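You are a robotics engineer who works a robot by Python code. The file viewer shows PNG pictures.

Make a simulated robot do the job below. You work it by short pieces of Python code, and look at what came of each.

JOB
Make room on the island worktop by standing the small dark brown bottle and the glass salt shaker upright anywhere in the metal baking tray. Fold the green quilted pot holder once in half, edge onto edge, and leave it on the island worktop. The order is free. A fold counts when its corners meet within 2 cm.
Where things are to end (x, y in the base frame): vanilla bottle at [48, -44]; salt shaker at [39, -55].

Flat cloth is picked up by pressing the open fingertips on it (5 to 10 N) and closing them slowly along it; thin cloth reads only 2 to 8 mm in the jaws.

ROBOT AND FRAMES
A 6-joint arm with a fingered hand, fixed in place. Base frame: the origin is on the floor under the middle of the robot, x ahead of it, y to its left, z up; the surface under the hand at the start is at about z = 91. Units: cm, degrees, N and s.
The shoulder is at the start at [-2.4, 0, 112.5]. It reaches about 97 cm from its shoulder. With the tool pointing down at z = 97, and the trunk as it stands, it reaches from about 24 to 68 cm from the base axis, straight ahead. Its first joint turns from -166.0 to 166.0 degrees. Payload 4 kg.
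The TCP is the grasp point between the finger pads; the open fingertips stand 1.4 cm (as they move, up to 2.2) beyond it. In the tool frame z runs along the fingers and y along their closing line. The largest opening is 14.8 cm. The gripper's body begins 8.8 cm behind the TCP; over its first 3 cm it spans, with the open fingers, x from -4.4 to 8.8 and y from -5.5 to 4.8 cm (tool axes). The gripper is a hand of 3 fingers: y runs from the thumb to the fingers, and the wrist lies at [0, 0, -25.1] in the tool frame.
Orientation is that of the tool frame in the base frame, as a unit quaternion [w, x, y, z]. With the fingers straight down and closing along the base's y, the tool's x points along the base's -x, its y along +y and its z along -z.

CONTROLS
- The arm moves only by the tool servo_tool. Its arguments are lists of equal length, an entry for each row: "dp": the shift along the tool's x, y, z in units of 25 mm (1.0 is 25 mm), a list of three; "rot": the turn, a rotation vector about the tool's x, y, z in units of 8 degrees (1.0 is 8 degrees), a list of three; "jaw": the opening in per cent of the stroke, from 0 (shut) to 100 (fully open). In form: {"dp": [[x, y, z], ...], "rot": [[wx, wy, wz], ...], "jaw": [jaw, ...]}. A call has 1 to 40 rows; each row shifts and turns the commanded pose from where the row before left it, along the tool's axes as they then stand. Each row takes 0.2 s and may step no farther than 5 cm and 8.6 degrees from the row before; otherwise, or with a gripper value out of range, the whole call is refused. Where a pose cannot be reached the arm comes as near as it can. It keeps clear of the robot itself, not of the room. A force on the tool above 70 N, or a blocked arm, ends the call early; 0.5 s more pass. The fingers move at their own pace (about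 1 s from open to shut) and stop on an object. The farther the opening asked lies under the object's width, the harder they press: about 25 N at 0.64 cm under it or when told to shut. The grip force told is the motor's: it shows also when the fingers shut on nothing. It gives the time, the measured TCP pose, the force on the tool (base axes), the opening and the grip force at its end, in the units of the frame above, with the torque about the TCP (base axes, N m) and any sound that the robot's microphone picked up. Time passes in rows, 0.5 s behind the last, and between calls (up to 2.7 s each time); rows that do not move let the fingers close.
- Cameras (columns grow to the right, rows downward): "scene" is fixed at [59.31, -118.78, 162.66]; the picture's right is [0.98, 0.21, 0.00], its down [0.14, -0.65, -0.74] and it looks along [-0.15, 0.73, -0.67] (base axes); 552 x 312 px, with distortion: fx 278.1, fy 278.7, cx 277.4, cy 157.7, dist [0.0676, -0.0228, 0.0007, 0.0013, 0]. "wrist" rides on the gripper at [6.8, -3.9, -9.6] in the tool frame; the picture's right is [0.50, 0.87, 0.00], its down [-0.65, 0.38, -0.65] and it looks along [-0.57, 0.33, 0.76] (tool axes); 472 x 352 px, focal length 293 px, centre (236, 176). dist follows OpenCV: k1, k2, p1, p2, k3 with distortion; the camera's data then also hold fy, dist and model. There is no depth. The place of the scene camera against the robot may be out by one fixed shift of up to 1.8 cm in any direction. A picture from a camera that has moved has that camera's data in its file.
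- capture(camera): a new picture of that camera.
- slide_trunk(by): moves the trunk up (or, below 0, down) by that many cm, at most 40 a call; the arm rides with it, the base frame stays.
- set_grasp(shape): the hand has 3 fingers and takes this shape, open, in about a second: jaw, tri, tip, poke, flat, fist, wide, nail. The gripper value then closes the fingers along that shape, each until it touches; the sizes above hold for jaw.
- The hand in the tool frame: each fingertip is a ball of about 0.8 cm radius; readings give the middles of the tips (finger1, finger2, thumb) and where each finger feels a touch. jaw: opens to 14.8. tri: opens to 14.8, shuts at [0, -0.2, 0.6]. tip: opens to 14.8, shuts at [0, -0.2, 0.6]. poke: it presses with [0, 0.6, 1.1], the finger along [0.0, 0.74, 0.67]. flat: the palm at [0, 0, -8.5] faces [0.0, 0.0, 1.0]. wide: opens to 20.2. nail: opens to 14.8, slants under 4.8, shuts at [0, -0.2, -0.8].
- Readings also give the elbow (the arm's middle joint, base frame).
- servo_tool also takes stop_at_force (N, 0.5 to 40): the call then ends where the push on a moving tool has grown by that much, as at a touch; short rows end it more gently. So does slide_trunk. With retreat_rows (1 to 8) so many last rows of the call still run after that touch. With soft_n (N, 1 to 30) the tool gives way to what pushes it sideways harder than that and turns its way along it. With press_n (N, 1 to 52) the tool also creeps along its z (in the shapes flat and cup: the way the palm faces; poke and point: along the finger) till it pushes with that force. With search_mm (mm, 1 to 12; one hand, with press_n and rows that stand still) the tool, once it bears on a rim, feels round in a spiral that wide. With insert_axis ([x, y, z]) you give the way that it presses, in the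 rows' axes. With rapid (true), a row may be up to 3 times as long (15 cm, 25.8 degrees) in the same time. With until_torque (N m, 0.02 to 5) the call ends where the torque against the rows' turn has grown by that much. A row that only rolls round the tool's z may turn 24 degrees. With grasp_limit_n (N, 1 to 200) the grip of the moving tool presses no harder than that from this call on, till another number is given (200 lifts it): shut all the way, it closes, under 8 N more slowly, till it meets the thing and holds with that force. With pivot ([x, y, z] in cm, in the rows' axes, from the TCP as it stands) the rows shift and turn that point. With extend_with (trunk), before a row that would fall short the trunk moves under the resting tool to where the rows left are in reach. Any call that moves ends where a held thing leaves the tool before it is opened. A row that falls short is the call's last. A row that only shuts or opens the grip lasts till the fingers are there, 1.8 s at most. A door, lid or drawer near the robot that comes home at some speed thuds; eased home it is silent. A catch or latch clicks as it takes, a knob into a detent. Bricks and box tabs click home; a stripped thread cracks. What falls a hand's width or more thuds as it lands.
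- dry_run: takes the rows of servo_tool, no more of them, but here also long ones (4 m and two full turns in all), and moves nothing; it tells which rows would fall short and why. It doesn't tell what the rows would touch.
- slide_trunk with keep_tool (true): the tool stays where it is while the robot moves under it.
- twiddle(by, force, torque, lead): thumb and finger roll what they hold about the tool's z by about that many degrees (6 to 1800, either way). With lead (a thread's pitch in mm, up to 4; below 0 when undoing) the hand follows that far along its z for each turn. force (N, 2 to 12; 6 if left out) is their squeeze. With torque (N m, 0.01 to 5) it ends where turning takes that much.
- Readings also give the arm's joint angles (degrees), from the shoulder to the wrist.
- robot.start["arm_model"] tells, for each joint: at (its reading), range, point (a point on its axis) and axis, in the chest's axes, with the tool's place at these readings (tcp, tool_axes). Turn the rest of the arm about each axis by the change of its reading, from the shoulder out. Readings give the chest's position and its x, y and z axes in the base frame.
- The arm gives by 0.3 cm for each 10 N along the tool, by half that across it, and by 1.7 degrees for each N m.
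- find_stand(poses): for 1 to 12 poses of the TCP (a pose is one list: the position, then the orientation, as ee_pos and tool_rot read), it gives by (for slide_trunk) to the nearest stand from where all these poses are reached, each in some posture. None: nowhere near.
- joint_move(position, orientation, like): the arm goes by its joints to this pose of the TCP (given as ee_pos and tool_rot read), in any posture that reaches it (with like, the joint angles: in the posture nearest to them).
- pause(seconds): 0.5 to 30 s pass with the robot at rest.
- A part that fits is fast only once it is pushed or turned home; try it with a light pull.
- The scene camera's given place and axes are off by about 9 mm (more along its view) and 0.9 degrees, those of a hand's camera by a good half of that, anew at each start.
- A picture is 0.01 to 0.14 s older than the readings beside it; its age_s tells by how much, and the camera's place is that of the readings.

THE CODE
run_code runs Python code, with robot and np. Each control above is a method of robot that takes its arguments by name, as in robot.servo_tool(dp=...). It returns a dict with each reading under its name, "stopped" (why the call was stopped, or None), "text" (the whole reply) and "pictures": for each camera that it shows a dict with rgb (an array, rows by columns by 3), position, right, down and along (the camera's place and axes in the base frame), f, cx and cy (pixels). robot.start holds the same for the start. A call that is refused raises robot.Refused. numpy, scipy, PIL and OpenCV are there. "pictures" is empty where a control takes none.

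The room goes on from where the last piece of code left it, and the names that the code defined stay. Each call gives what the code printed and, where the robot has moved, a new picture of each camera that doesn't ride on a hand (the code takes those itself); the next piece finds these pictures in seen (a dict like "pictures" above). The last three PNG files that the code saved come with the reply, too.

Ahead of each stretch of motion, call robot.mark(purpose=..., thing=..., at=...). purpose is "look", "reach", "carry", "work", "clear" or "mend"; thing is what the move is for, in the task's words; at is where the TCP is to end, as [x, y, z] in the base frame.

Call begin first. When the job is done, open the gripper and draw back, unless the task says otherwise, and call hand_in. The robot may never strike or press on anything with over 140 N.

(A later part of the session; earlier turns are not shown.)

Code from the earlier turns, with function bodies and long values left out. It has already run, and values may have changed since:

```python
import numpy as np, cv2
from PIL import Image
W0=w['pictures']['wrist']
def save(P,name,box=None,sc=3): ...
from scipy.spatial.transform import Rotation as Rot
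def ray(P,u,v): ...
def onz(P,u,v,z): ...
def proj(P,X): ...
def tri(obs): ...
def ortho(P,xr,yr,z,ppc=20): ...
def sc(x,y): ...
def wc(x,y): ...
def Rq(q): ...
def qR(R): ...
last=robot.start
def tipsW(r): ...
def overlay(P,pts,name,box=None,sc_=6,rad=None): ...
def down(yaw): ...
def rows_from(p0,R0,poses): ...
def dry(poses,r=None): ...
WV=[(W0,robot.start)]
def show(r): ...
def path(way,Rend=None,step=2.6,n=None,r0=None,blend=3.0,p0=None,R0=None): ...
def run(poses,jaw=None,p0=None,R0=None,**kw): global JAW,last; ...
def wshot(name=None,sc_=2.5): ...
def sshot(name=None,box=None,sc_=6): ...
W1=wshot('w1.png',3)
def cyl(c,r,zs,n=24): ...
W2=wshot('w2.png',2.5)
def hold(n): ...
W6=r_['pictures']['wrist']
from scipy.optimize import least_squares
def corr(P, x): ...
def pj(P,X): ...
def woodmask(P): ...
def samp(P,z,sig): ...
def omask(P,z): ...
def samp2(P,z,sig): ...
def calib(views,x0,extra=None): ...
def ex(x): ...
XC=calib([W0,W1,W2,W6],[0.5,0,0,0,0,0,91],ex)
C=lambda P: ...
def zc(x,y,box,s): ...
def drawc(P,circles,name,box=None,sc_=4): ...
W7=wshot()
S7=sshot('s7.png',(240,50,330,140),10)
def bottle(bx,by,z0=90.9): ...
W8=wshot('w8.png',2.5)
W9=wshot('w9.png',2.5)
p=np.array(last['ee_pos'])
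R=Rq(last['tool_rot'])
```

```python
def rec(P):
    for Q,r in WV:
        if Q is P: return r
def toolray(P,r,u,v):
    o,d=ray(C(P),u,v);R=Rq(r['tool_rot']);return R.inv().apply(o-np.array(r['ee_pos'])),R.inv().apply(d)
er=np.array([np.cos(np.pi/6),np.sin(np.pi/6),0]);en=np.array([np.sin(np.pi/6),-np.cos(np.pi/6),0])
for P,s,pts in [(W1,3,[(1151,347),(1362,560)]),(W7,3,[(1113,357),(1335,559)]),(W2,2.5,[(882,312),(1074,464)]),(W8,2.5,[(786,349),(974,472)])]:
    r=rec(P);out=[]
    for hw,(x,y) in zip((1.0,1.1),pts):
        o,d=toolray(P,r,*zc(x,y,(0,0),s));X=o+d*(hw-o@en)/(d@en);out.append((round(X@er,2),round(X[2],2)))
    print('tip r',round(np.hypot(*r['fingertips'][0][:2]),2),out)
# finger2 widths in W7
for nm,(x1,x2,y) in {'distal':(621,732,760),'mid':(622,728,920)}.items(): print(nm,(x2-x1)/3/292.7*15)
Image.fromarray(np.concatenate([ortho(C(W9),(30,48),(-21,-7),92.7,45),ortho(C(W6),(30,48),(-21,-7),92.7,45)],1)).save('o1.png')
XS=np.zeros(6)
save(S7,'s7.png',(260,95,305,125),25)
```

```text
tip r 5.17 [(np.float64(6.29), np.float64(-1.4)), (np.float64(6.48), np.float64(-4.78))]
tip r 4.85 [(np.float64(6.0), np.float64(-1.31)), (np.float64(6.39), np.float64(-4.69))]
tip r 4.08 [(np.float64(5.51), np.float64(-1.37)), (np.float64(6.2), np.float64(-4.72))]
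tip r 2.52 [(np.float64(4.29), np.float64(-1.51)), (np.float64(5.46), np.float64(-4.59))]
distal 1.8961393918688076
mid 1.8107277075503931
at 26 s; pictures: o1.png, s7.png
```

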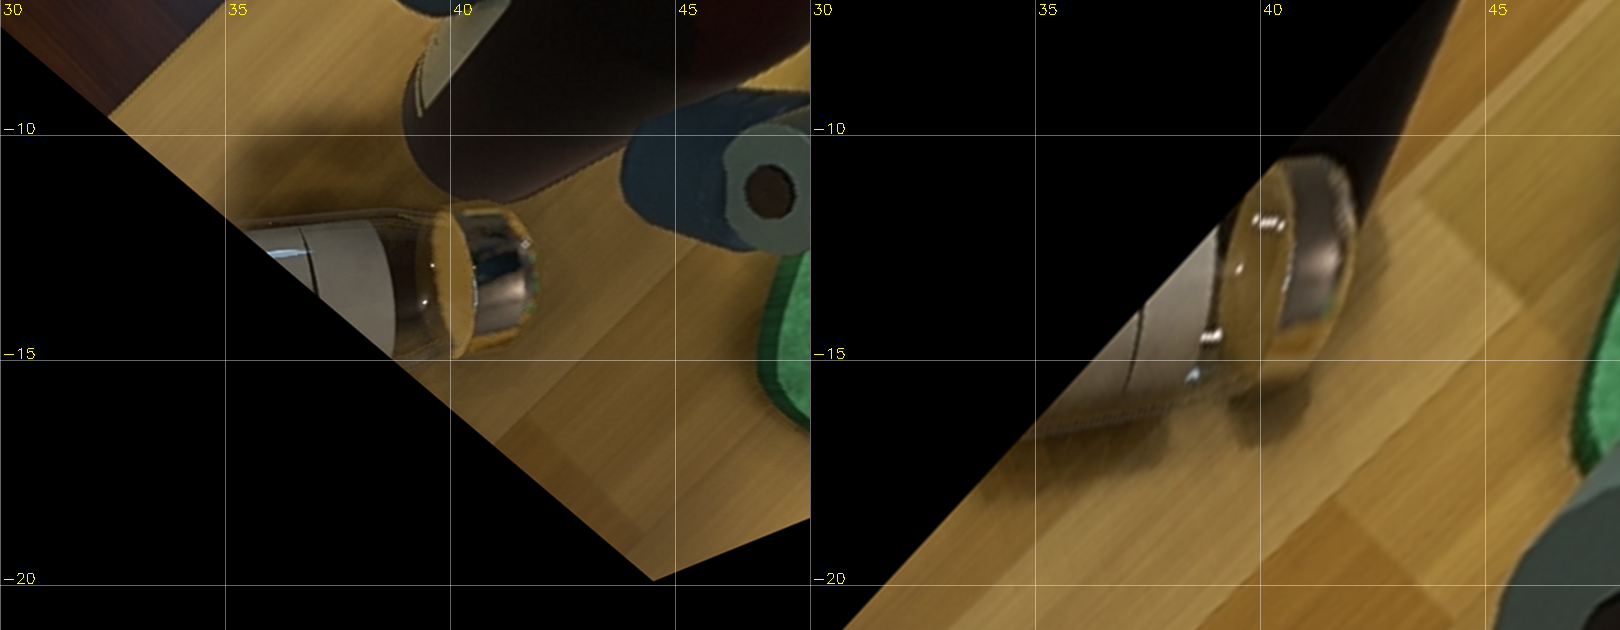

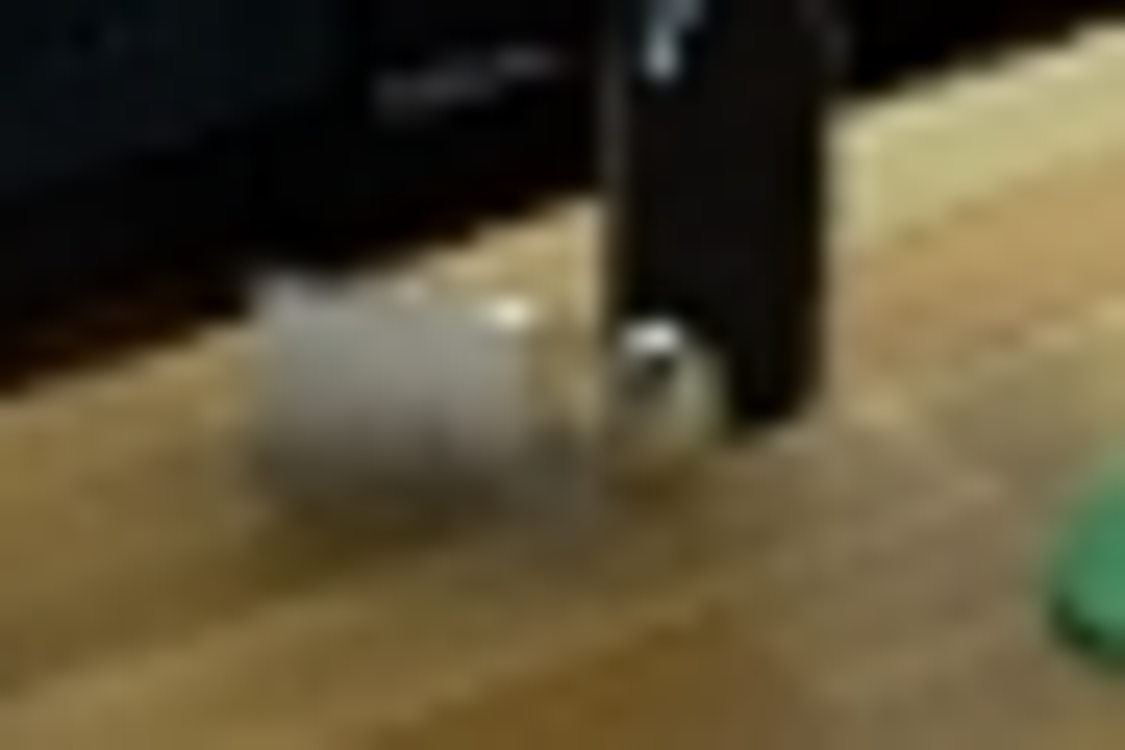

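```python
AM=robot.start['arm_model'];IDX=[0,1,3,4,5,6]
def fk(q,r=None):
    r=r or last
    p=np.array(AM['tcp'],float);R=Rot.from_matrix(np.array(AM['tool_axes']).T);pts=[]
    for k in IDX[::-1]:
        a=np.array(AM['axis'][k]);a=a/np.linalg.norm(a);c=np.array(AM['point'][k]);T=Rot.from_rotvec(a*np.radians(q[k]-AM['at'][k]))
        p=c+T.apply(p-c);R=T*R
    Rc=Rot.from_matrix(np.array(r['chest axes']).T);return np.array(r['chest position'])+Rc.apply(p),Rc*R
def ik(p,R,q0,r=None):
    q0=np.array(q0,float)
    def f(x):
        q=q0.copy();q[IDX]=x;pp,RR=fk(q,r);return np.r_[pp-p,np.degrees((R.inv()*RR).as_rotvec())*0.5,(x-q0[IDX])*1e-3]
    s=least_squares(f,q0[IDX]);q=q0.copy();q[IDX]=s.x;return q,np.linalg.norm(s.fun[:6])
def jpath(poses,q=None,every=2,r=None):
    q=last['joint angles'] if q is None else q
    for i,(p,R) in enumerate(poses):
        q,e=ik(p,R,q,r)
        if i%every==0 or i==len(poses)-1: print(i,np.array(p).round(1),q[IDX].round(0),round(e,2))
    return q
print(fk(last['joint angles'])[0],last['ee_pos'],last['joint angles'])
def Rz(a): return Rot.from_euler('z',a,degrees=True)
def Ry(a): return Rot.from_euler('y',a,degrees=True)
def Rtilt(az,tilt): return Rz(az)*Ry(tilt)*down(-180)   # tool +x toward az; tilt>0: fingers point back against az
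az=7.5;Rg=Rtilt(az,17);print(Rg.as_matrix().round(2))
G=np.array([38.3,-14.4,93.5]);H=G-Rg.apply([0,0,9])
A=path([[48.06,-43.96,107.5],H+[1,-3,4],H],Rg,step=2.8,blend=4)
q=jpath(A,every=3)
q,_=ik(G,Rg,q);print(q)
for phi in (-22,-10):
    n=24;B=[(np.array([38,-14.4-40*t,101]),Rtilt(az+(phi-az)*t,17-87*t)) for t in np.linspace(0,1,n)]+[(np.array([39,-55,96.3]),Rtilt(phi,-70))]
    jpath(B,q,2);print()
```

```text
[ 48.09 -43.82  97.49] [48.06, -43.96, 97.27] [42.1, 50.2, 0.0, 53.6, 5.6, 70.8, -108.6]
[[ 0.95  0.13 -0.29]
 [ 0.12 -0.99 -0.04]
 [-0.29 -0.   -0.96]]
0 [ 48.1 -44.   97.6] [  42.   50.   53.    5.   71. -107.] 0.0
3 [ 48.1 -44.  100.1] [ 42.  48.  53.   4.  73. -98.] 0.0
6 [ 48.  -43.7 105.3] [ 41.  45.  50.   1.  78. -77.] 0.0
9 [ 46.9 -38.9 107.2] [ 37.  37.  62.  -3.  75. -52.] 0.0
12 [ 45.6 -33.3 106.9] [ 32.  31.  73.  -6.  72. -25.] 0.0
15 [ 44.3 -27.7 106.7] [27. 26. 81. -8. 72.  2.] 0.0
18 [ 43.  -22.  106.4] [22. 23. 87. -8. 73. 28.] 0.0
21 [ 41.8 -16.8 105.2] [17. 22. 92. -7. 73. 52.] 0.0
24 [ 41.1 -14.5 102.7] [16. 22. 95. -5. 71. 66.] 0.0
26 [ 40.9 -14.1 102.1] [15. 23. 96. -5. 70. 69.] 0.0
[ 16.1   27.44   0.   104.67  -5.6   56.34  70.  ]
0 [ 38.  -14.4 101. ] [ 17.  20. 102.  -5.  66.  69.] 0.0
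2 [ 38.  -17.9 101. ] [ 23.  17. 106.  -2.  58.  63.] 0.0
4 [ 38.  -21.4 101. ] [ 29.  16. 108.   3.  51.  57.] 0.0
6 [ 38.  -24.8 101. ] [ 35.  15. 111.  11.  44.  48.] 0.0
8 [ 38.  -28.3 101. ] [ 41.  15. 112.  21.  38.  37.] 0.0
10 [ 38.  -31.8 101. ] [ 46.  16. 114.  35.  34.  22.] 0.0
12 [ 38.  -35.3 101. ] [ 51.  18. 114.  52.  32.   5.] 0.0
14 [ 38.  -38.7 101. ] [ 56.  20. 115.  70.  32. -13.] 0.0
16 [ 38.  -42.2 101. ] [ 60.  24. 114.  86.  35. -28.] 0.0
18 [ 38.  -45.7 101. ] [ 63.  28. 113. 100.  40. -41.] 0.0
20 [ 38.  -49.2 101. ] [ 65.  32. 111. 110.  46. -50.] 0.0
22 [ 38.  -52.7 101. ] [ 67.  38. 108. 118.  53. -56.] 0.0
24 [ 39.  -55.   96.3] [ 66.  47. 103. 125.  57. -62.] 0.0

0 [ 38.  -14.4 101. ] [ 17.  20. 102.  -5.  66.  69.] 0.0
2 [ 38.  -17.9 101. ] [ 22.  17. 106.  -2.  58.  63.] 0.0
4 [ 38.  -21.4 101. ] [ 29.  16. 108.   3.  51.  55.] 0.0
6 [ 38.  -24.8 101. ] [ 35.  15. 110.  11.  44.  45.] 0.0
8 [ 38.  -28.3 101. ] [ 41.  15. 112.  22.  39.  32.] 0.0
10 [ 38.  -31.8 101. ] [ 47.  17. 113.  36.  36.  16.] 0.0
12 [ 38.  -35.3 101. ] [ 53.  19. 113.  52.  36.  -1.] 0.0
14 [ 38.  -38.7 101. ] [ 57.  22. 112.  66.  38. -16.] 0.0
16 [ 38.  -42.2 101. ] [ 62.  26. 110.  79.  42. -29.] 0.0
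18 [ 38.  -45.7 101. ] [ 65.  31. 108.  88.  47. -38.] 0.0
20 [ 38.  -49.2 101. ] [ 68.  36. 104.  96.  53. -45.] 0.0
22 [ 38.  -52.7 101. ] [ 70.  42. 100. 102.  60. -49.] 0.0
24 [ 39.  -55.   96.3] [ 70.  51.  94. 108.  63. -54.] 0.0
at 26 s; pictures: none, as the robot has not moved
```

```python
robot.mark(purpose="clear",thing="small dark brown bottle",at=[48,-44,105])
p=np.array(last['ee_pos']);R=Rq(last['tool_rot'])
r=run([(p,R)]*4+[(p+[0,0,0.4],R)],jaw=[25,31,38,46,54])
robot.mark(purpose="mend",thing="glass salt shaker",at=list(G))
r=run(path([[48.06,-43.96,108.5],H+[1,-3,4],H],Rg,step=2.8,blend=4),jaw=54)
W12=wshot('w12.png',3);S12=sshot('s12.png',(220,50,360,200),6)
```

```text
{'stopped': None, 'time_s': 27.9, 'ee_pos': [48.01, -43.83, 97.75], 'tool_rot': [0.0, 0.217, 0.976, 0.003], 'ft_force': [0.2, -0.3, 0.8], 'torque': [0.0, 0.0, -0.02], 'finger_gap': 7.94, 'grasp_force': 0.1, 'fingertips': [[4.08, 2.39, 0.57], [-4.11, 2.38, 0.6], [0.01, -4.77, 0.63]]}
{"joints allow a turn about the tool's z of": [280.0, -60.0]}
{'stopped': None, 'time_s': 33.6, 'ee_pos': [40.9, -14.04, 102.11], 'tool_rot': [0.008, 0.987, 0.065, -0.148], 'ft_force': [-0.4, -0.2, -0.2], 'torque': [0.03, 0.01, 0.0], 'finger_gap': 7.94, 'grasp_force': 0.0, 'fingertips': [[4.08, 2.39, 0.57], [-4.19, 2.45, 0.65], [0.01, -4.77, 0.63]]}
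{"joints allow a turn about the tool's z of": [100.0, -240.0]}
at 34 s; pictures: scene, w12.png, s12.png
```

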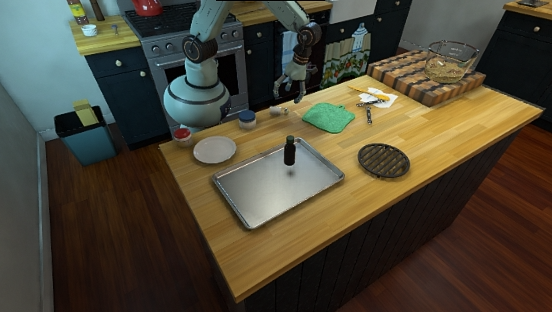

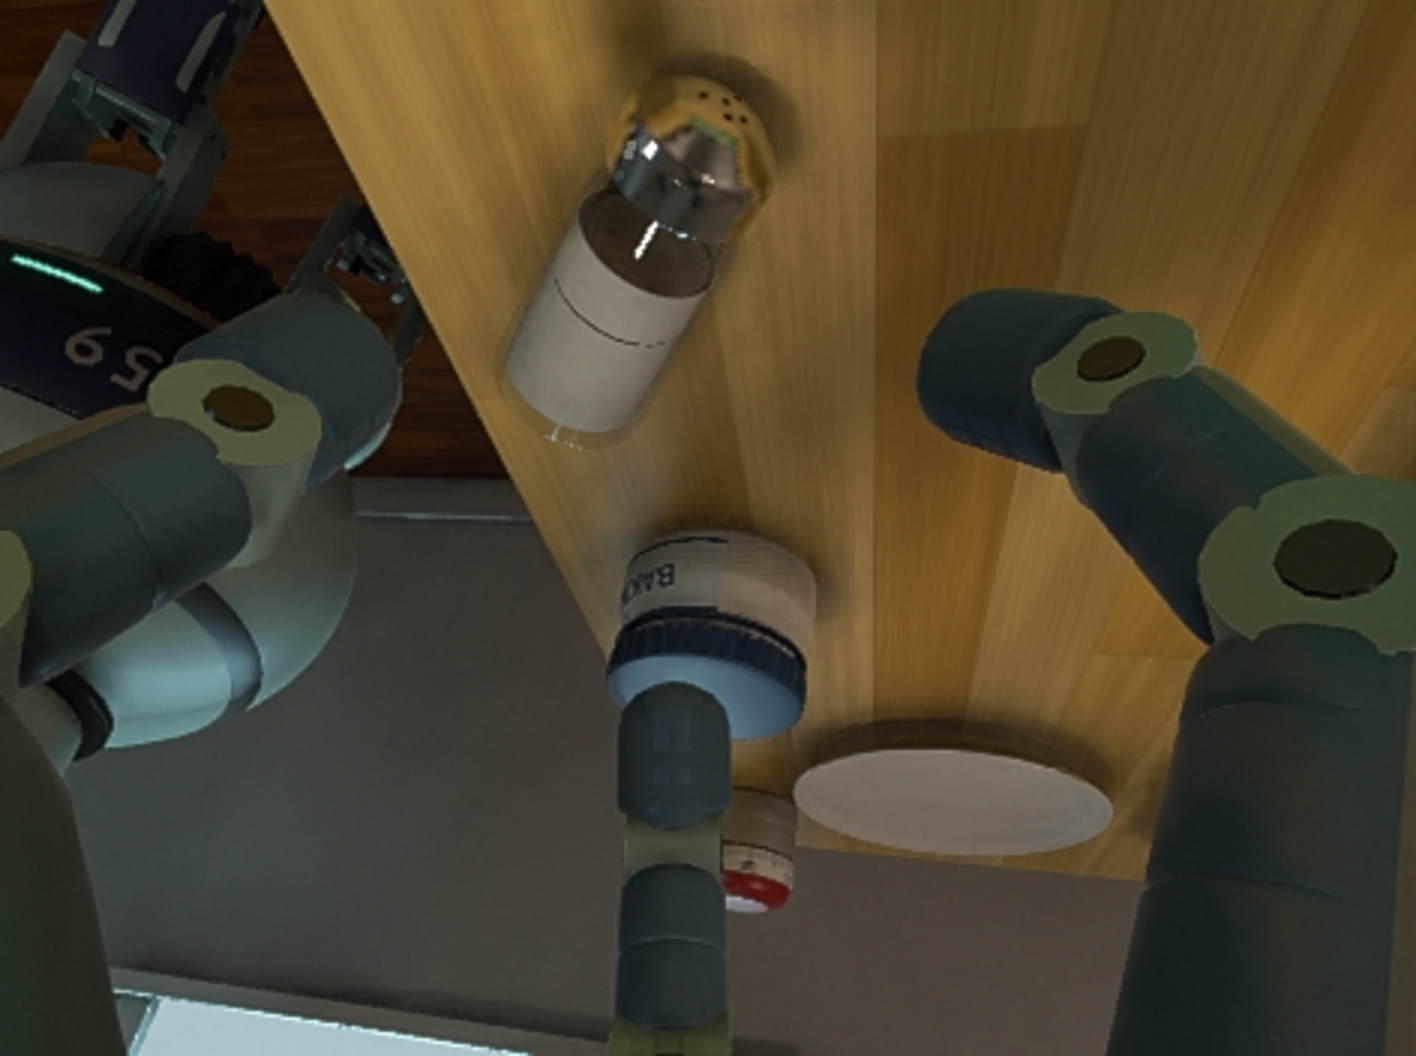

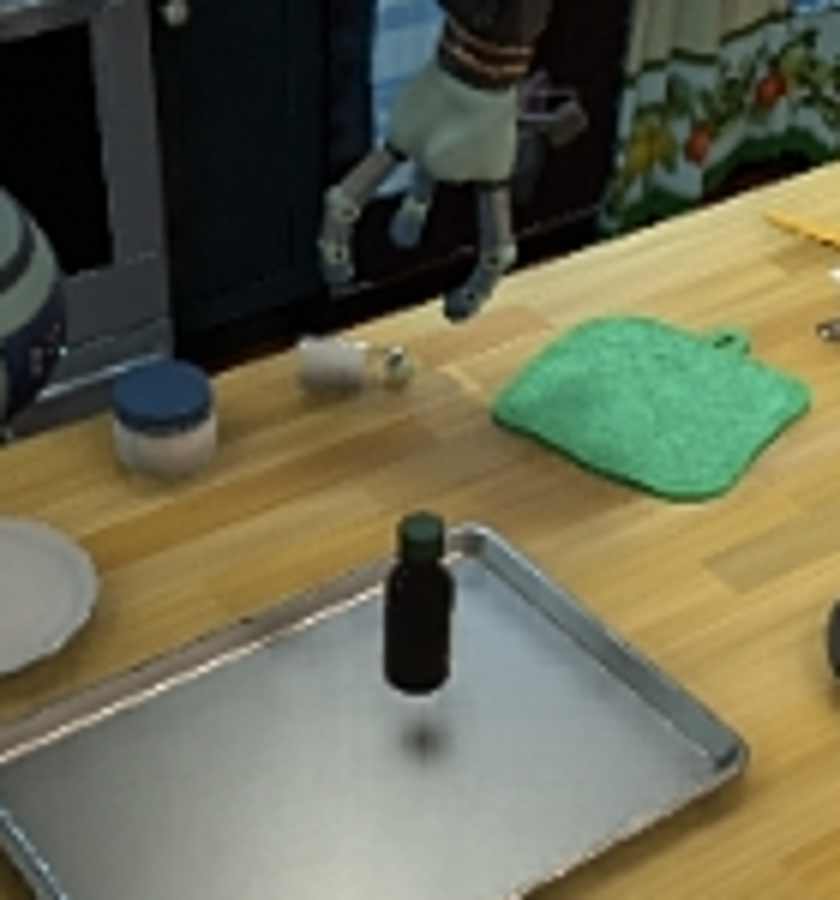

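```python
XC2=calib([W0,W1,W2,W6,W7,W9,W12],XC,ex)
print(XC,XC2)
XC=XC2
ZT=XC[6]
def shaker(b,ax):
    ax=np.array(ax,float);ax/=np.linalg.norm(ax);b=np.array(b,float)
    return [(b+ax*s,ax,r) for s,r in ((0.2,2.1),(5.4,1.8),(6.8,1.62),(7.8,1.62),(8.85,0.5))]
def axv(az,el=-3.3): return np.array([np.cos(np.radians(az))*np.cos(np.radians(el)),np.sin(np.radians(az))*np.cos(np.radians(el)),np.sin(np.radians(el))])
cs=shaker([33.1,-14.3,ZT+2.1],axv(7.5))
_=drawc(C(W12),cs,'a.png',(140,10,290,170),7);_=drawc(C(W9),cs,'b.png',(130,0,310,110),6);_=drawc(C(W6),cs,'c.png',(390,80,472,200),8)
```

```text
3 [ 0.65 -0.41 -0.49  0.55 -0.16  0.76 90.96] 1643.600619004717 [0.02 0.08 0.08 0.05 0.03 0.03 0.12]
1.8 [ 0.55 -0.22 -0.67  0.53  0.02  0.81 91.36] 394.1870296711118 [0.02 0.07 0.07 0.03 0.02 0.03 0.1 ]
[ 0.49 -0.48 -0.27  0.4   0.04  0.68 90.92] [ 0.55 -0.22 -0.67  0.53  0.02  0.81 91.36]
at 34 s; pictures: a.png, b.png, c.png
```

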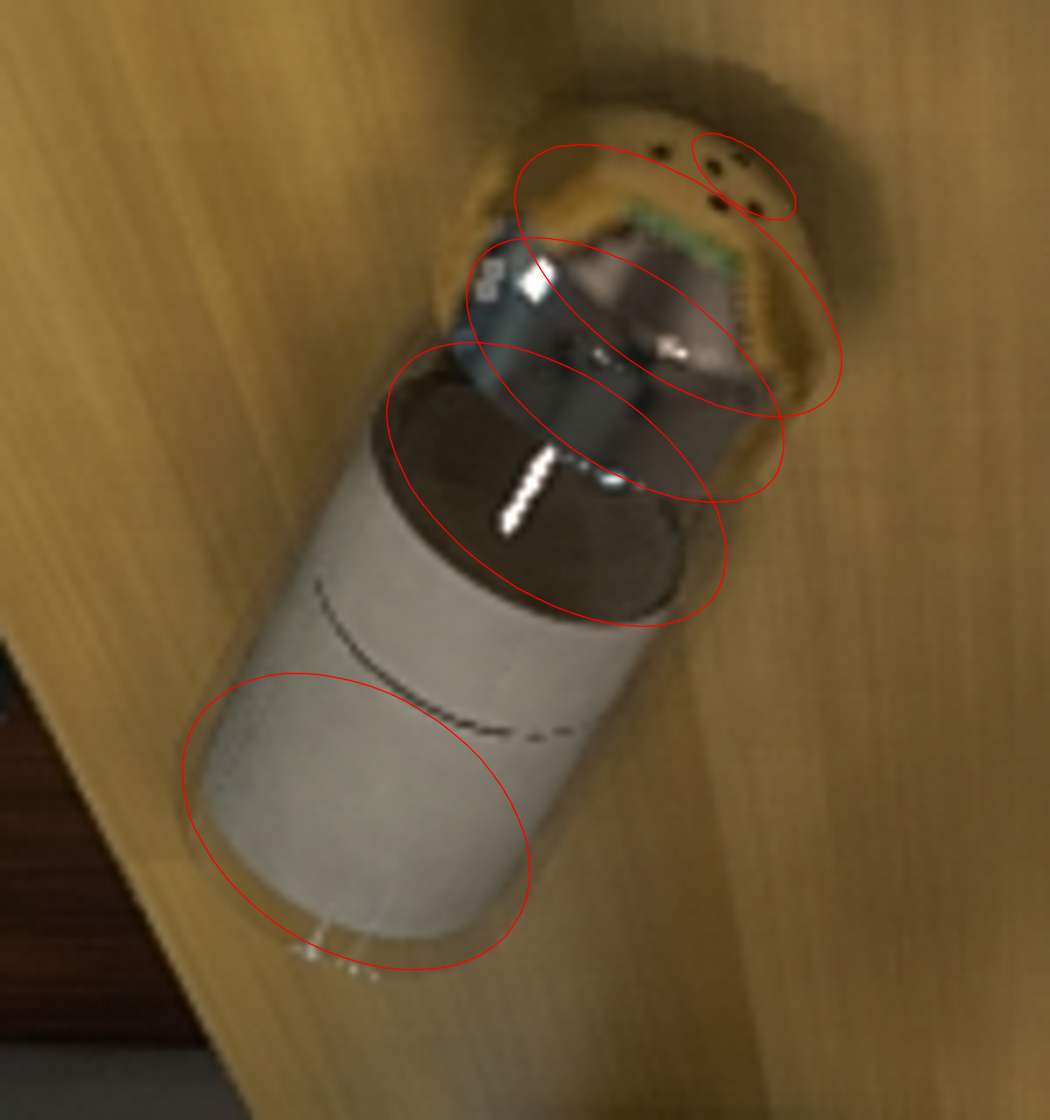

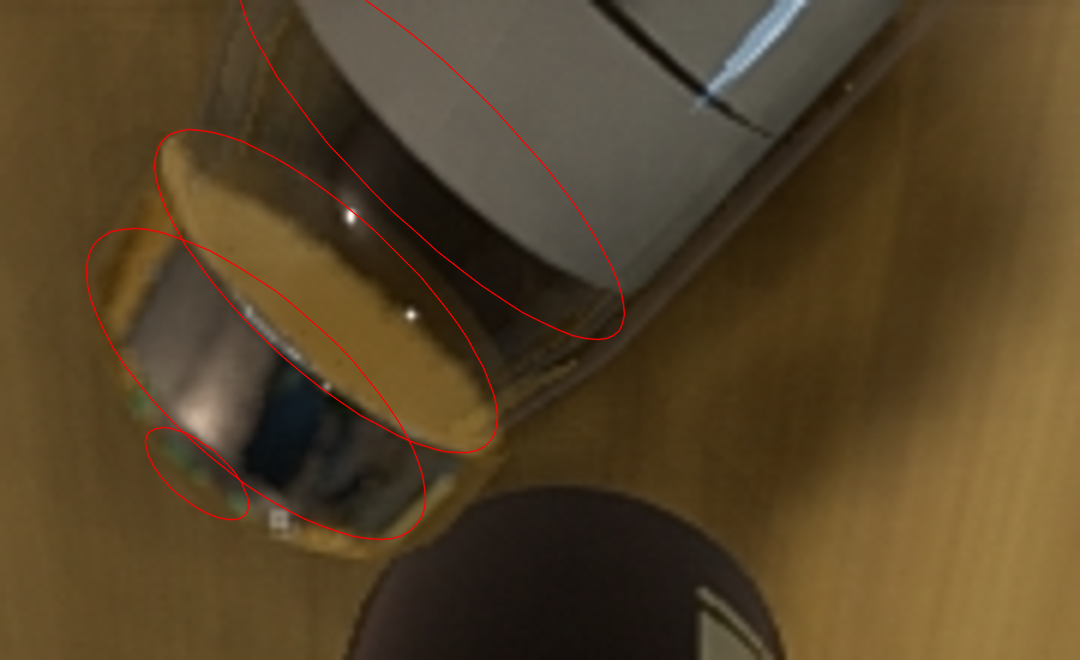

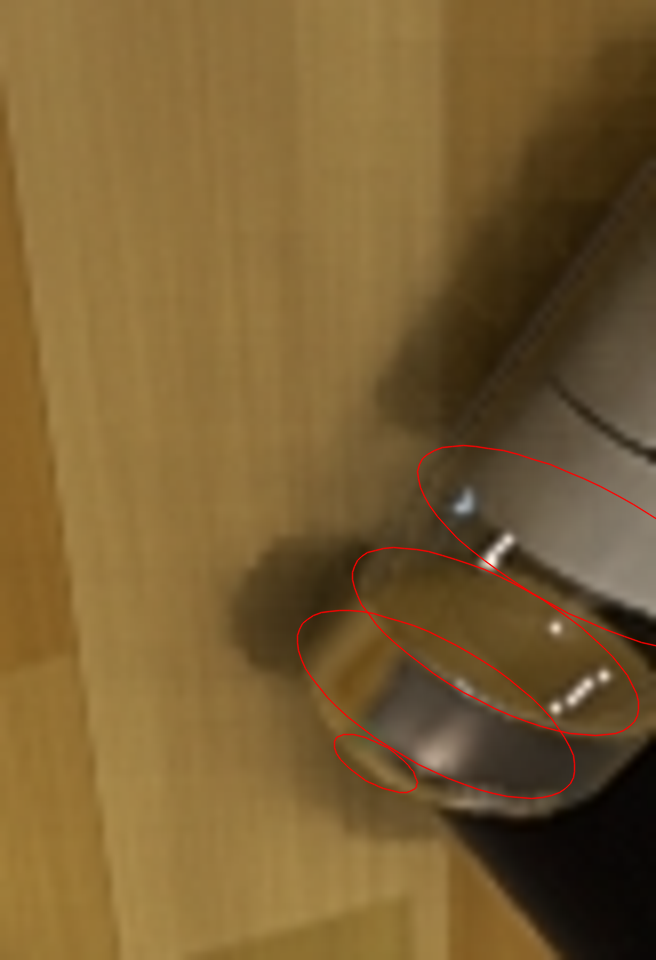

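```python
az=12;Rg=Rtilt(az,17);ax=axv(9);lat=np.array([-np.sin(np.radians(9)),np.cos(np.radians(9)),0])
def Gpose(d,zt): 
    c=np.array([33.05,-14.25,0])+ax*4.5-lat*d;c[2]=zt+2.05
    return c-Rg.apply([0,0,0.6])
G1=Gpose(1.3,91.3);print(G1)
robot.mark(purpose="mend",thing="glass salt shaker",at=list(Gpose(0.75,91.2)))
r=run(path([G1+[0.3,0,3.2],G1+[0,0,1.1]],Rg,n=7,blend=1.5),jaw=54)
W13=wshot()
_=drawc(C(W13),shaker([33.05,-14.25,ZT+2.1],ax),'w13.png',None,3)
print(tipsW(last))
```

```text
[ 37.86 -14.79  93.92]
{'stopped': None, 'time_s': 35.4, 'ee_pos': [37.91, -14.85, 95.04], 'tool_rot': [0.017, 0.984, 0.1, -0.149], 'ft_force': [0.1, -0.2, 0.2], 'torque': [0.04, -0.02, 0.01], 'finger_gap': 7.94, 'grasp_force': 0.0, 'fingertips': [[4.08, 2.39, 0.57], [-4.19, 2.45, 0.65], [0.01, -4.77, 0.63]]}
{"joints allow a turn about the tool's z of": [100.0, -240.0]}
[[ 42.04 -16.45  93.29]
 [ 34.3  -18.09  95.67]
 [ 36.77 -10.22  94.42]]
at 35 s; pictures: scene, w13.png
```

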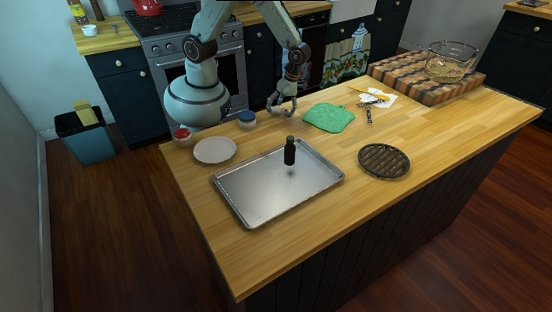

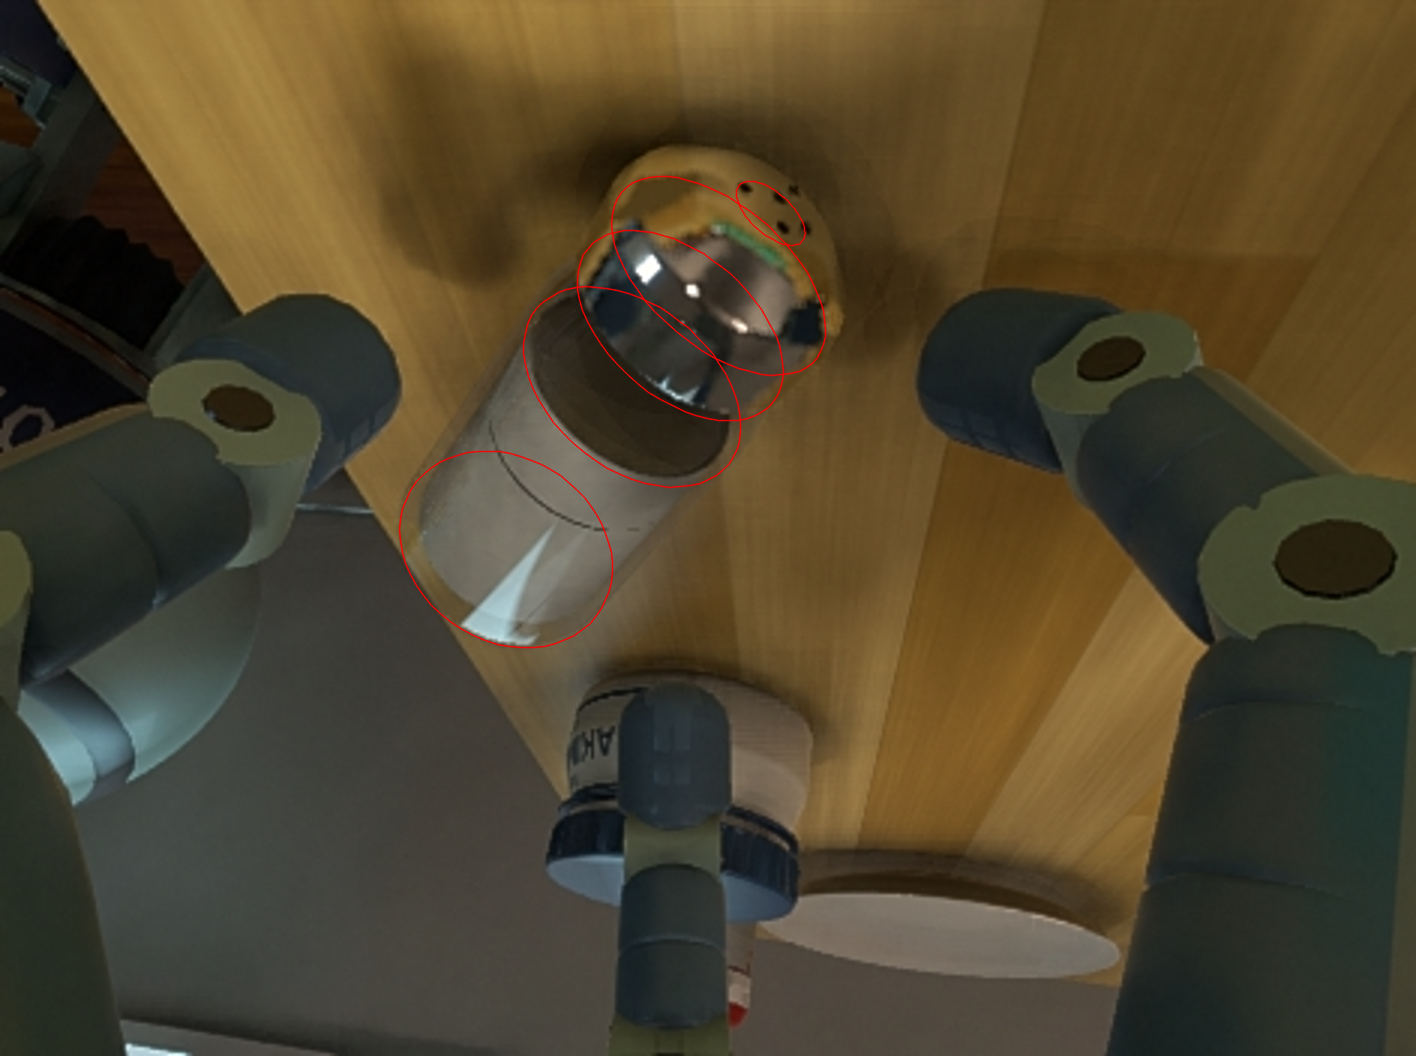

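```python
p=np.array(last['ee_pos']);R=Rq(last['tool_rot'])
r=run([(p-[0,0,z],R) for z in np.r_[0.3,0.6,np.arange(0.8,2.1,0.15)]],stop_at_force=2.5)
print(tipsW(last))
W14=wshot()
_=drawc(C(W14),shaker([33.05,-14.25,ZT+2.1],ax),'w14.png',None,3)
```

```text
{'stopped': "stopped in row 9: the force on the tool changed by as much as was asked; the commanded pose now lies on the row's line, as far along as the tool got", 'time_s': 37.6, 'ee_pos': [37.93, -14.95, 93.73], 'tool_rot': [0.017, 0.984, 0.101, -0.148], 'ft_force': [-0.9, -0.1, 0.7], 'torque': [-0.02, -0.07, 0.02], 'finger_gap': 7.95, 'grasp_force': 0.1, 'fingertips': [[4.09, 2.37, 0.5], [-4.19, 2.45, 0.65], [0.01, -4.77, 0.63]]}
{'touch': [[4.39, 1.99, 1.54], None, None], "joints allow a turn about the tool's z of": [100.0, -240.0], 'stopped in row 9': "the force on the tool changed by as much as was asked; the commanded pose now lies on the row's line, as far along as the tool got"}
[[ 42.1  -16.51  92.06]
 [ 34.32 -18.2   94.35]
 [ 36.79 -10.32  93.11]]
at 38 s; pictures: scene, w14.png
```

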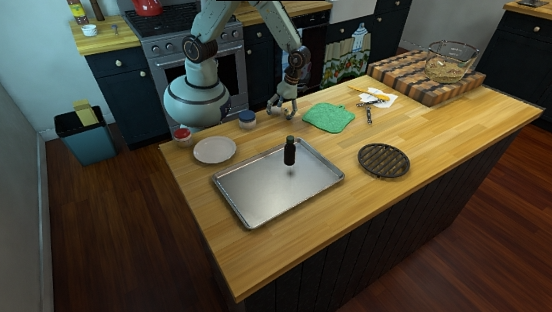

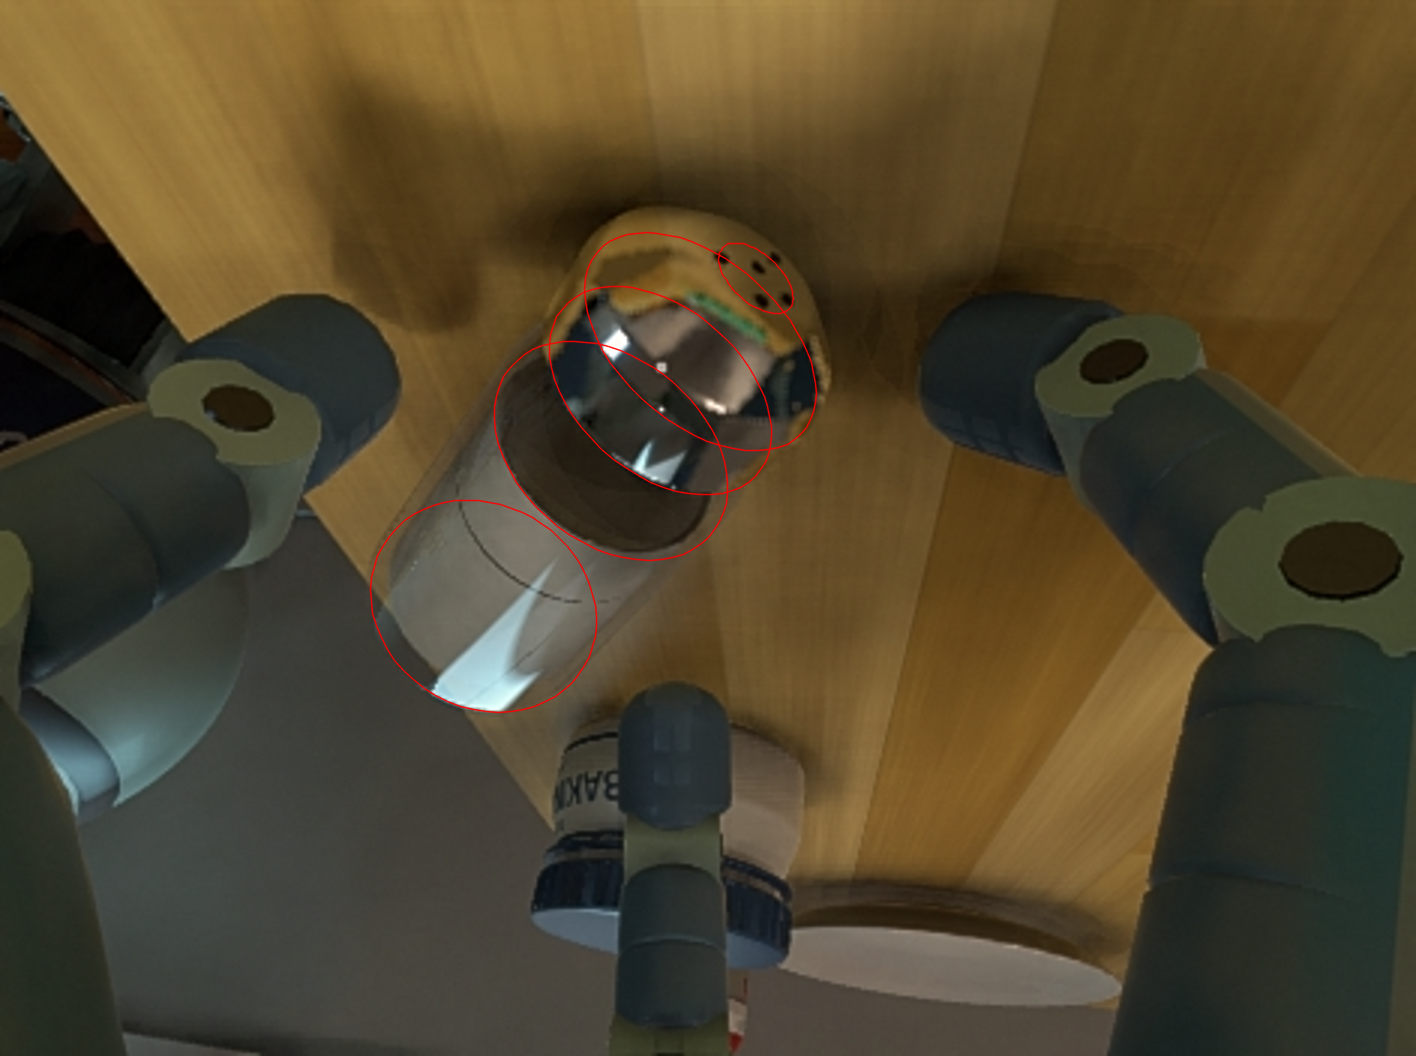

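```python
p=np.array(last['ee_pos']);R=Rq(last['tool_rot'])
J=[50,46,42,38,35,32,29,26,23,23,23]
ds=[0.15,0.3,0.42,0.55,0.62,0.68,0.7,0.7,0.7,0.7,0.7];dz=[0.05,0.03,-0.03,-0.1,-0.15,-0.18,-0.18,-0.18,-0.18,-0.18,-0.18]
r=run([(p+lat*d+[0,0,z],R) for d,z in zip(ds,dz)],jaw=J)
print(tipsW(last))
W15=wshot()
_=drawc(C(W15),shaker([33.05,-14.25,ZT+2.1],ax),'w15.png',None,3)
```

```text
{'stopped': None, 'time_s': 40.3, 'ee_pos': [37.82, -14.24, 93.53], 'tool_rot': [0.016, 0.984, 0.101, -0.149], 'ft_force': [-0.4, 0.1, 1.2], 'torque': [-0.03, 0.07, -0.01], 'finger_gap': 4.45, 'grasp_force': 24.7, 'fingertips': [[1.68, 1.24, 0.29], [-1.39, 1.4, 0.18], [-0.03, -3.26, 0.54]]}
{'mean force': [0.01, -0.48, 0.17], 'touch': [[1.64, 0.82, 0.2], [-1.39, 0.98, 0.91], [-0.11, -2.75, 0.48]], "joints allow a turn about the tool's z of": [100.0, -240.0]}
[[ 39.56 -15.15  92.76]
 [ 36.75 -15.89  93.77]
 [ 36.97 -11.09  93.02]]
at 40 s; pictures: scene, w15.png
```

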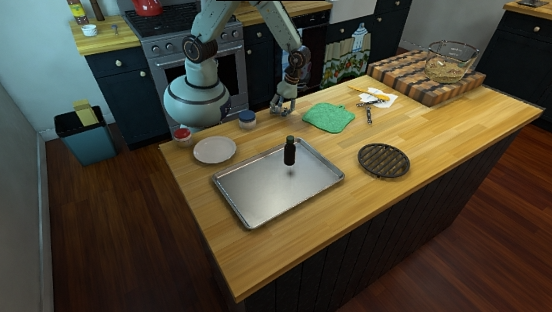

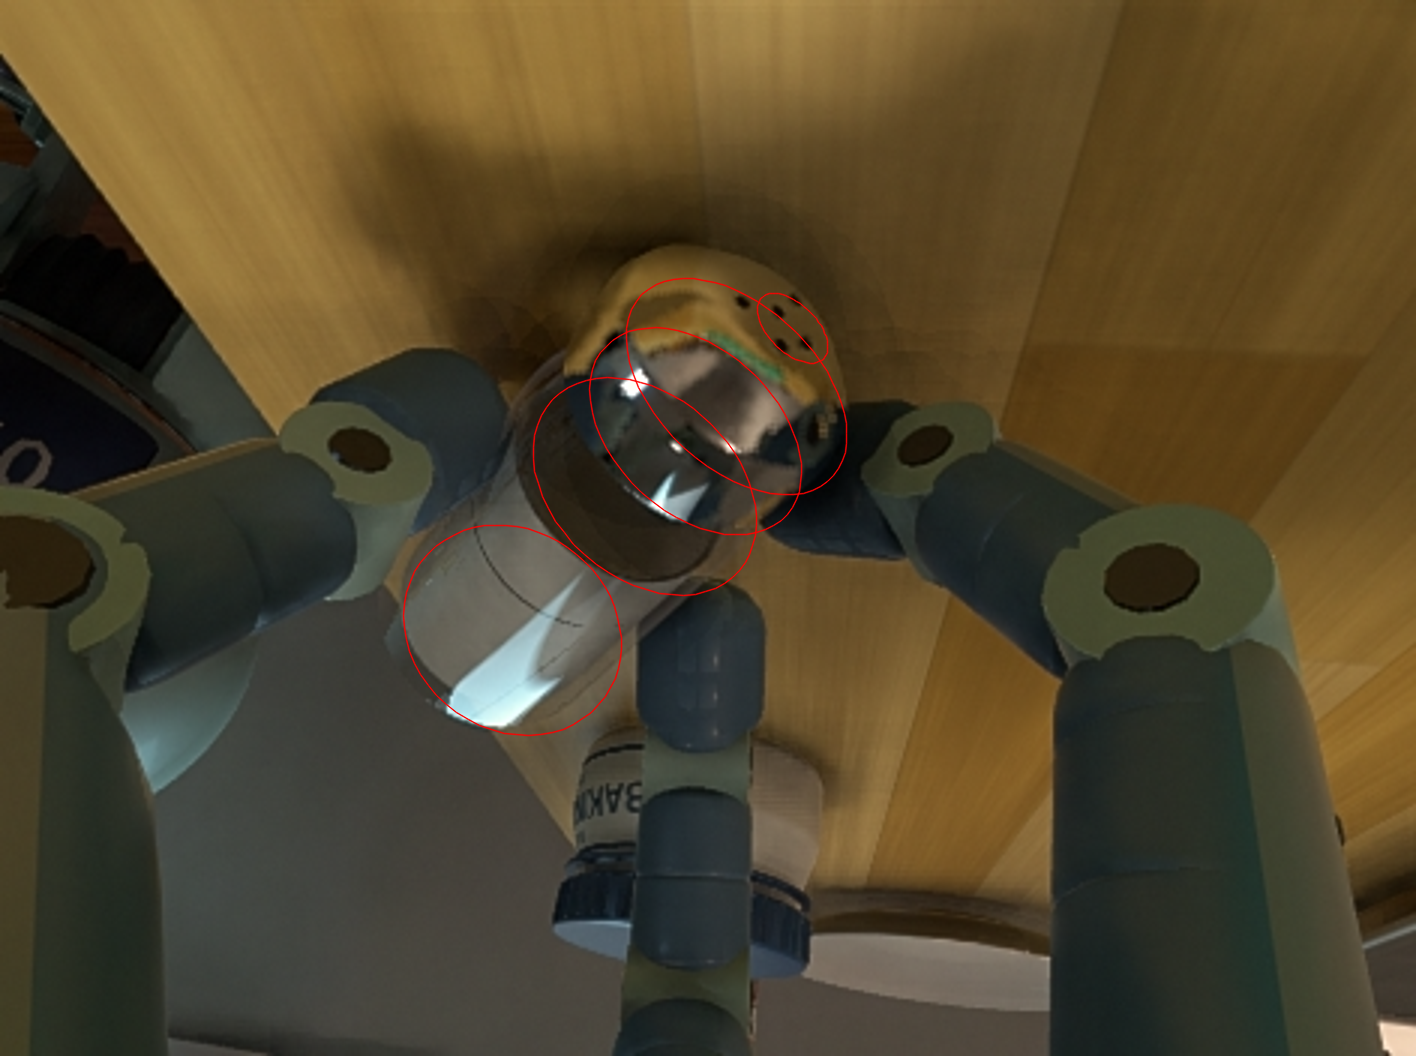

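```python
robot.mark(purpose="carry",thing="glass salt shaker",at=[39,-55,96])
p=np.array(last['ee_pos']);R=Rq(last['tool_rot'])
r=run([(p+[0,0,z],R) for z in (0.15,0.35,0.6,0.8,0.8,0.8,0.8)])
W16=wshot()
save(np.concatenate([W15['rgb'][60:280,100:310],W16['rgb'][60:280,100:310]],1),'cmp.png',None,4)
```

```text
{'stopped': None, 'time_s': 41.8, 'ee_pos': [37.76, -14.13, 94.22], 'tool_rot': [0.017, 0.984, 0.101, -0.148], 'ft_force': [-0.1, 0.1, -1.3], 'torque': [0.01, -0.01, 0.02], 'finger_gap': 4.48, 'grasp_force': 25.3, 'fingertips': [[1.71, 1.09, 0.27], [-1.49, 1.14, 0.24], [0.0, -3.37, 0.5]]}
{'mean force': [-0.13, 0.14, -1.32], 'touch': [[1.75, 0.59, 0.23], [-1.48, 0.67, 1.01], [-0.1, -2.94, 0.57]], "joints allow a turn about the tool's z of": [100.0, -240.0]}
at 42 s; pictures: scene, cmp.png
```

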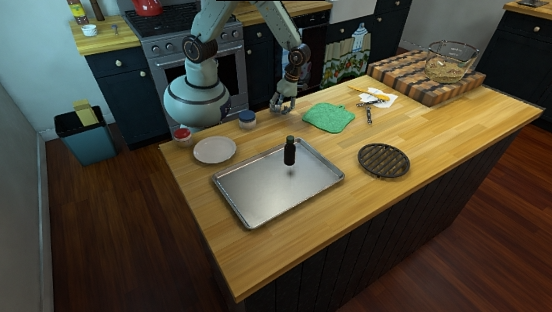

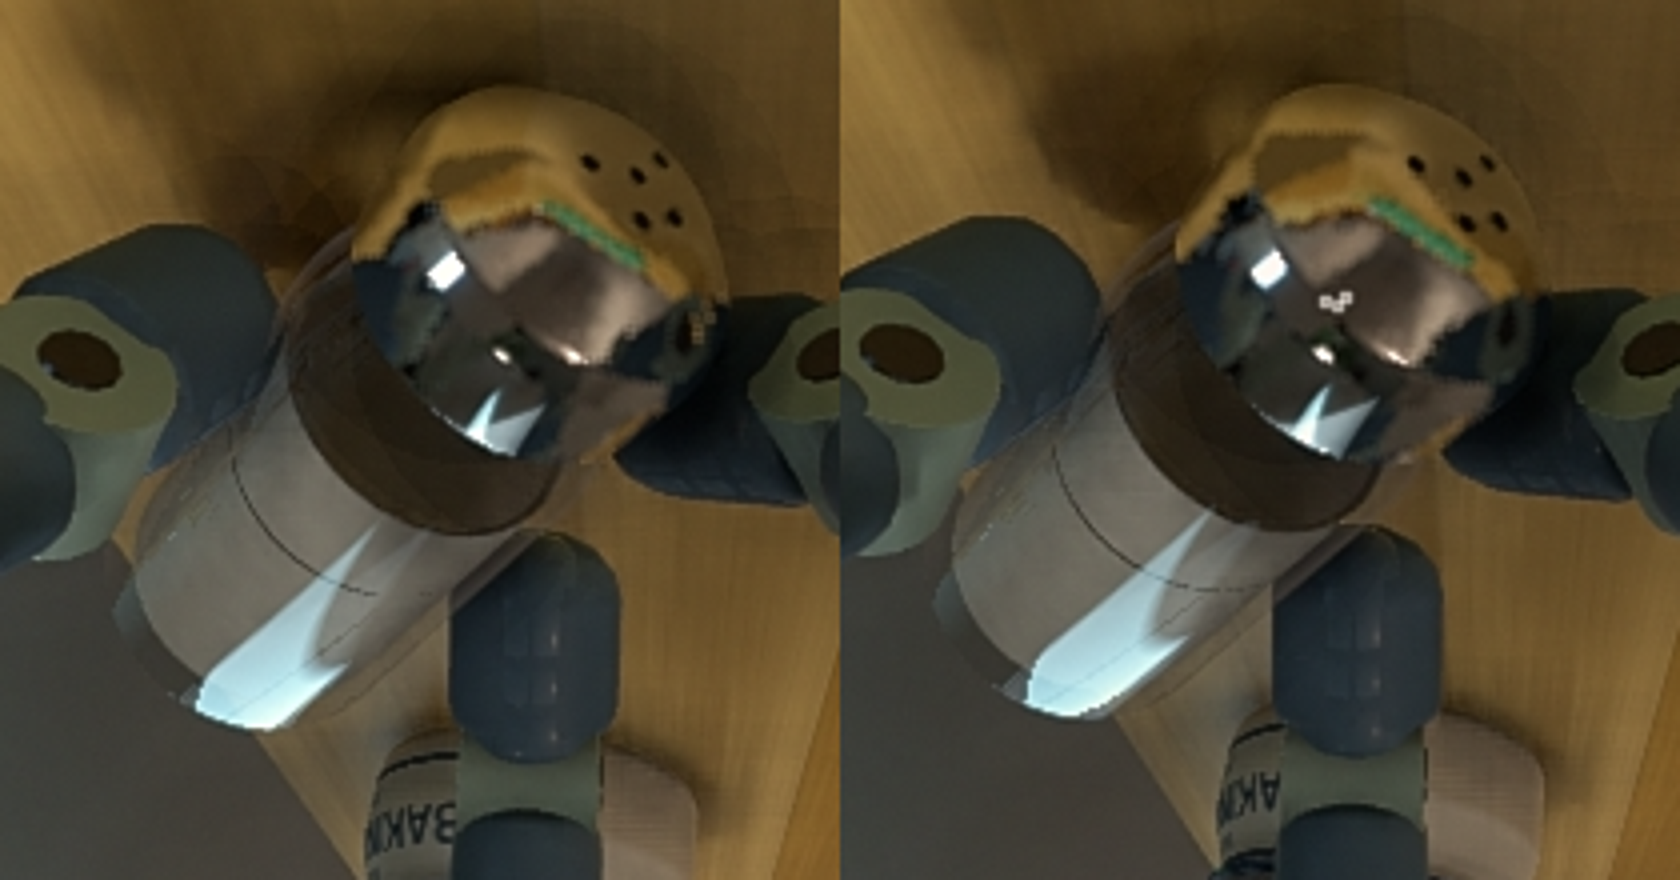

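```python
def ex2(x): return ex(x)+[(x[6]-91.0)/0.02]
XC=calib([W0,W1,W2,W6,W7,W9,W12,W14],XC,ex2);ZT=91.0
def fitshaker(P,hole,base_pts,ring_pts,b0,ax0):
    P=C(P)
    def cd(c,ax,r,pts):
        e1=np.cross(ax,[0.3,0.5,0.81]);e1/=np.linalg.norm(e1);e2=np.cross(ax,e1);a=np.linspace(0,2*np.pi,720)[:,None]
        uv=pj(P,c+r*(np.cos(a)*e1+np.sin(a)*e2));return [np.min(np.linalg.norm(uv-p,axis=1)) for p in pts]
    def f(x):
        b=x[:3];ax=ax0+x[3:];ax=ax/np.linalg.norm(ax)
        return np.r_[pj(P,b+ax*8.95)-hole,cd(b+ax*.2,ax,2.1,base_pts),cd(b+ax*5.45,ax,1.6,ring_pts),(b-b0)/0.3,x[3:]/0.08]
    s=least_squares(f,np.r_[b0,0,0,0]);ax=ax0+s.x[3:];return s.x[:3],ax/np.linalg.norm(ax),s.fun
z4=lambda x,y: np.array(zc(x-840,y,(100,60),4))
b,ax1,res=fitshaker(W16,z4(1464,178),[z4(934,598),z4(955,650),z4(1000,692),z4(1075,720)],[z4(1113,345),z4(1140,425),z4(1200,490),z4(1290,530),z4(1360,512)],np.array([33.0,-14.0,93.8]),ax)
print(b,ax1,res)
_=drawc(C(W16),shaker(b,ax1),'w16.png',(100,60,310,280),5)
Rt=Rq(last['tool_rot']);bt=Rt.inv().apply(b-last['ee_pos']);axt=Rt.inv().apply(ax1);print(bt,axt,np.degrees(np.arccos(-axt[2])))
```

```text
3 [ 0.63 -0.43 -0.53  0.55 -0.1   0.71 91.01] 1822.448237556392 [0.01 0.03 0.02 0.04 0.03 0.03 0.02]
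1.8 [ 0.57 -0.48 -0.42  0.52  0.03  0.8  91.01] 434.16444308044953 [0.01 0.02 0.02 0.03 0.02 0.02 0.02]
[ 32.98 -13.57  93.86] [ 0.99  0.14 -0.01] [ 0.06 -0.16  0.22  0.55  0.05  0.36  1.17  0.53  0.95  0.55  0.59 -0.05
  1.44  0.19  0.04 -0.24  0.62]
[-4.25 -1.53  1.68] [ 0.96  0.07 -0.29] 73.36315964112259
at 42 s; pictures: w16.png
```

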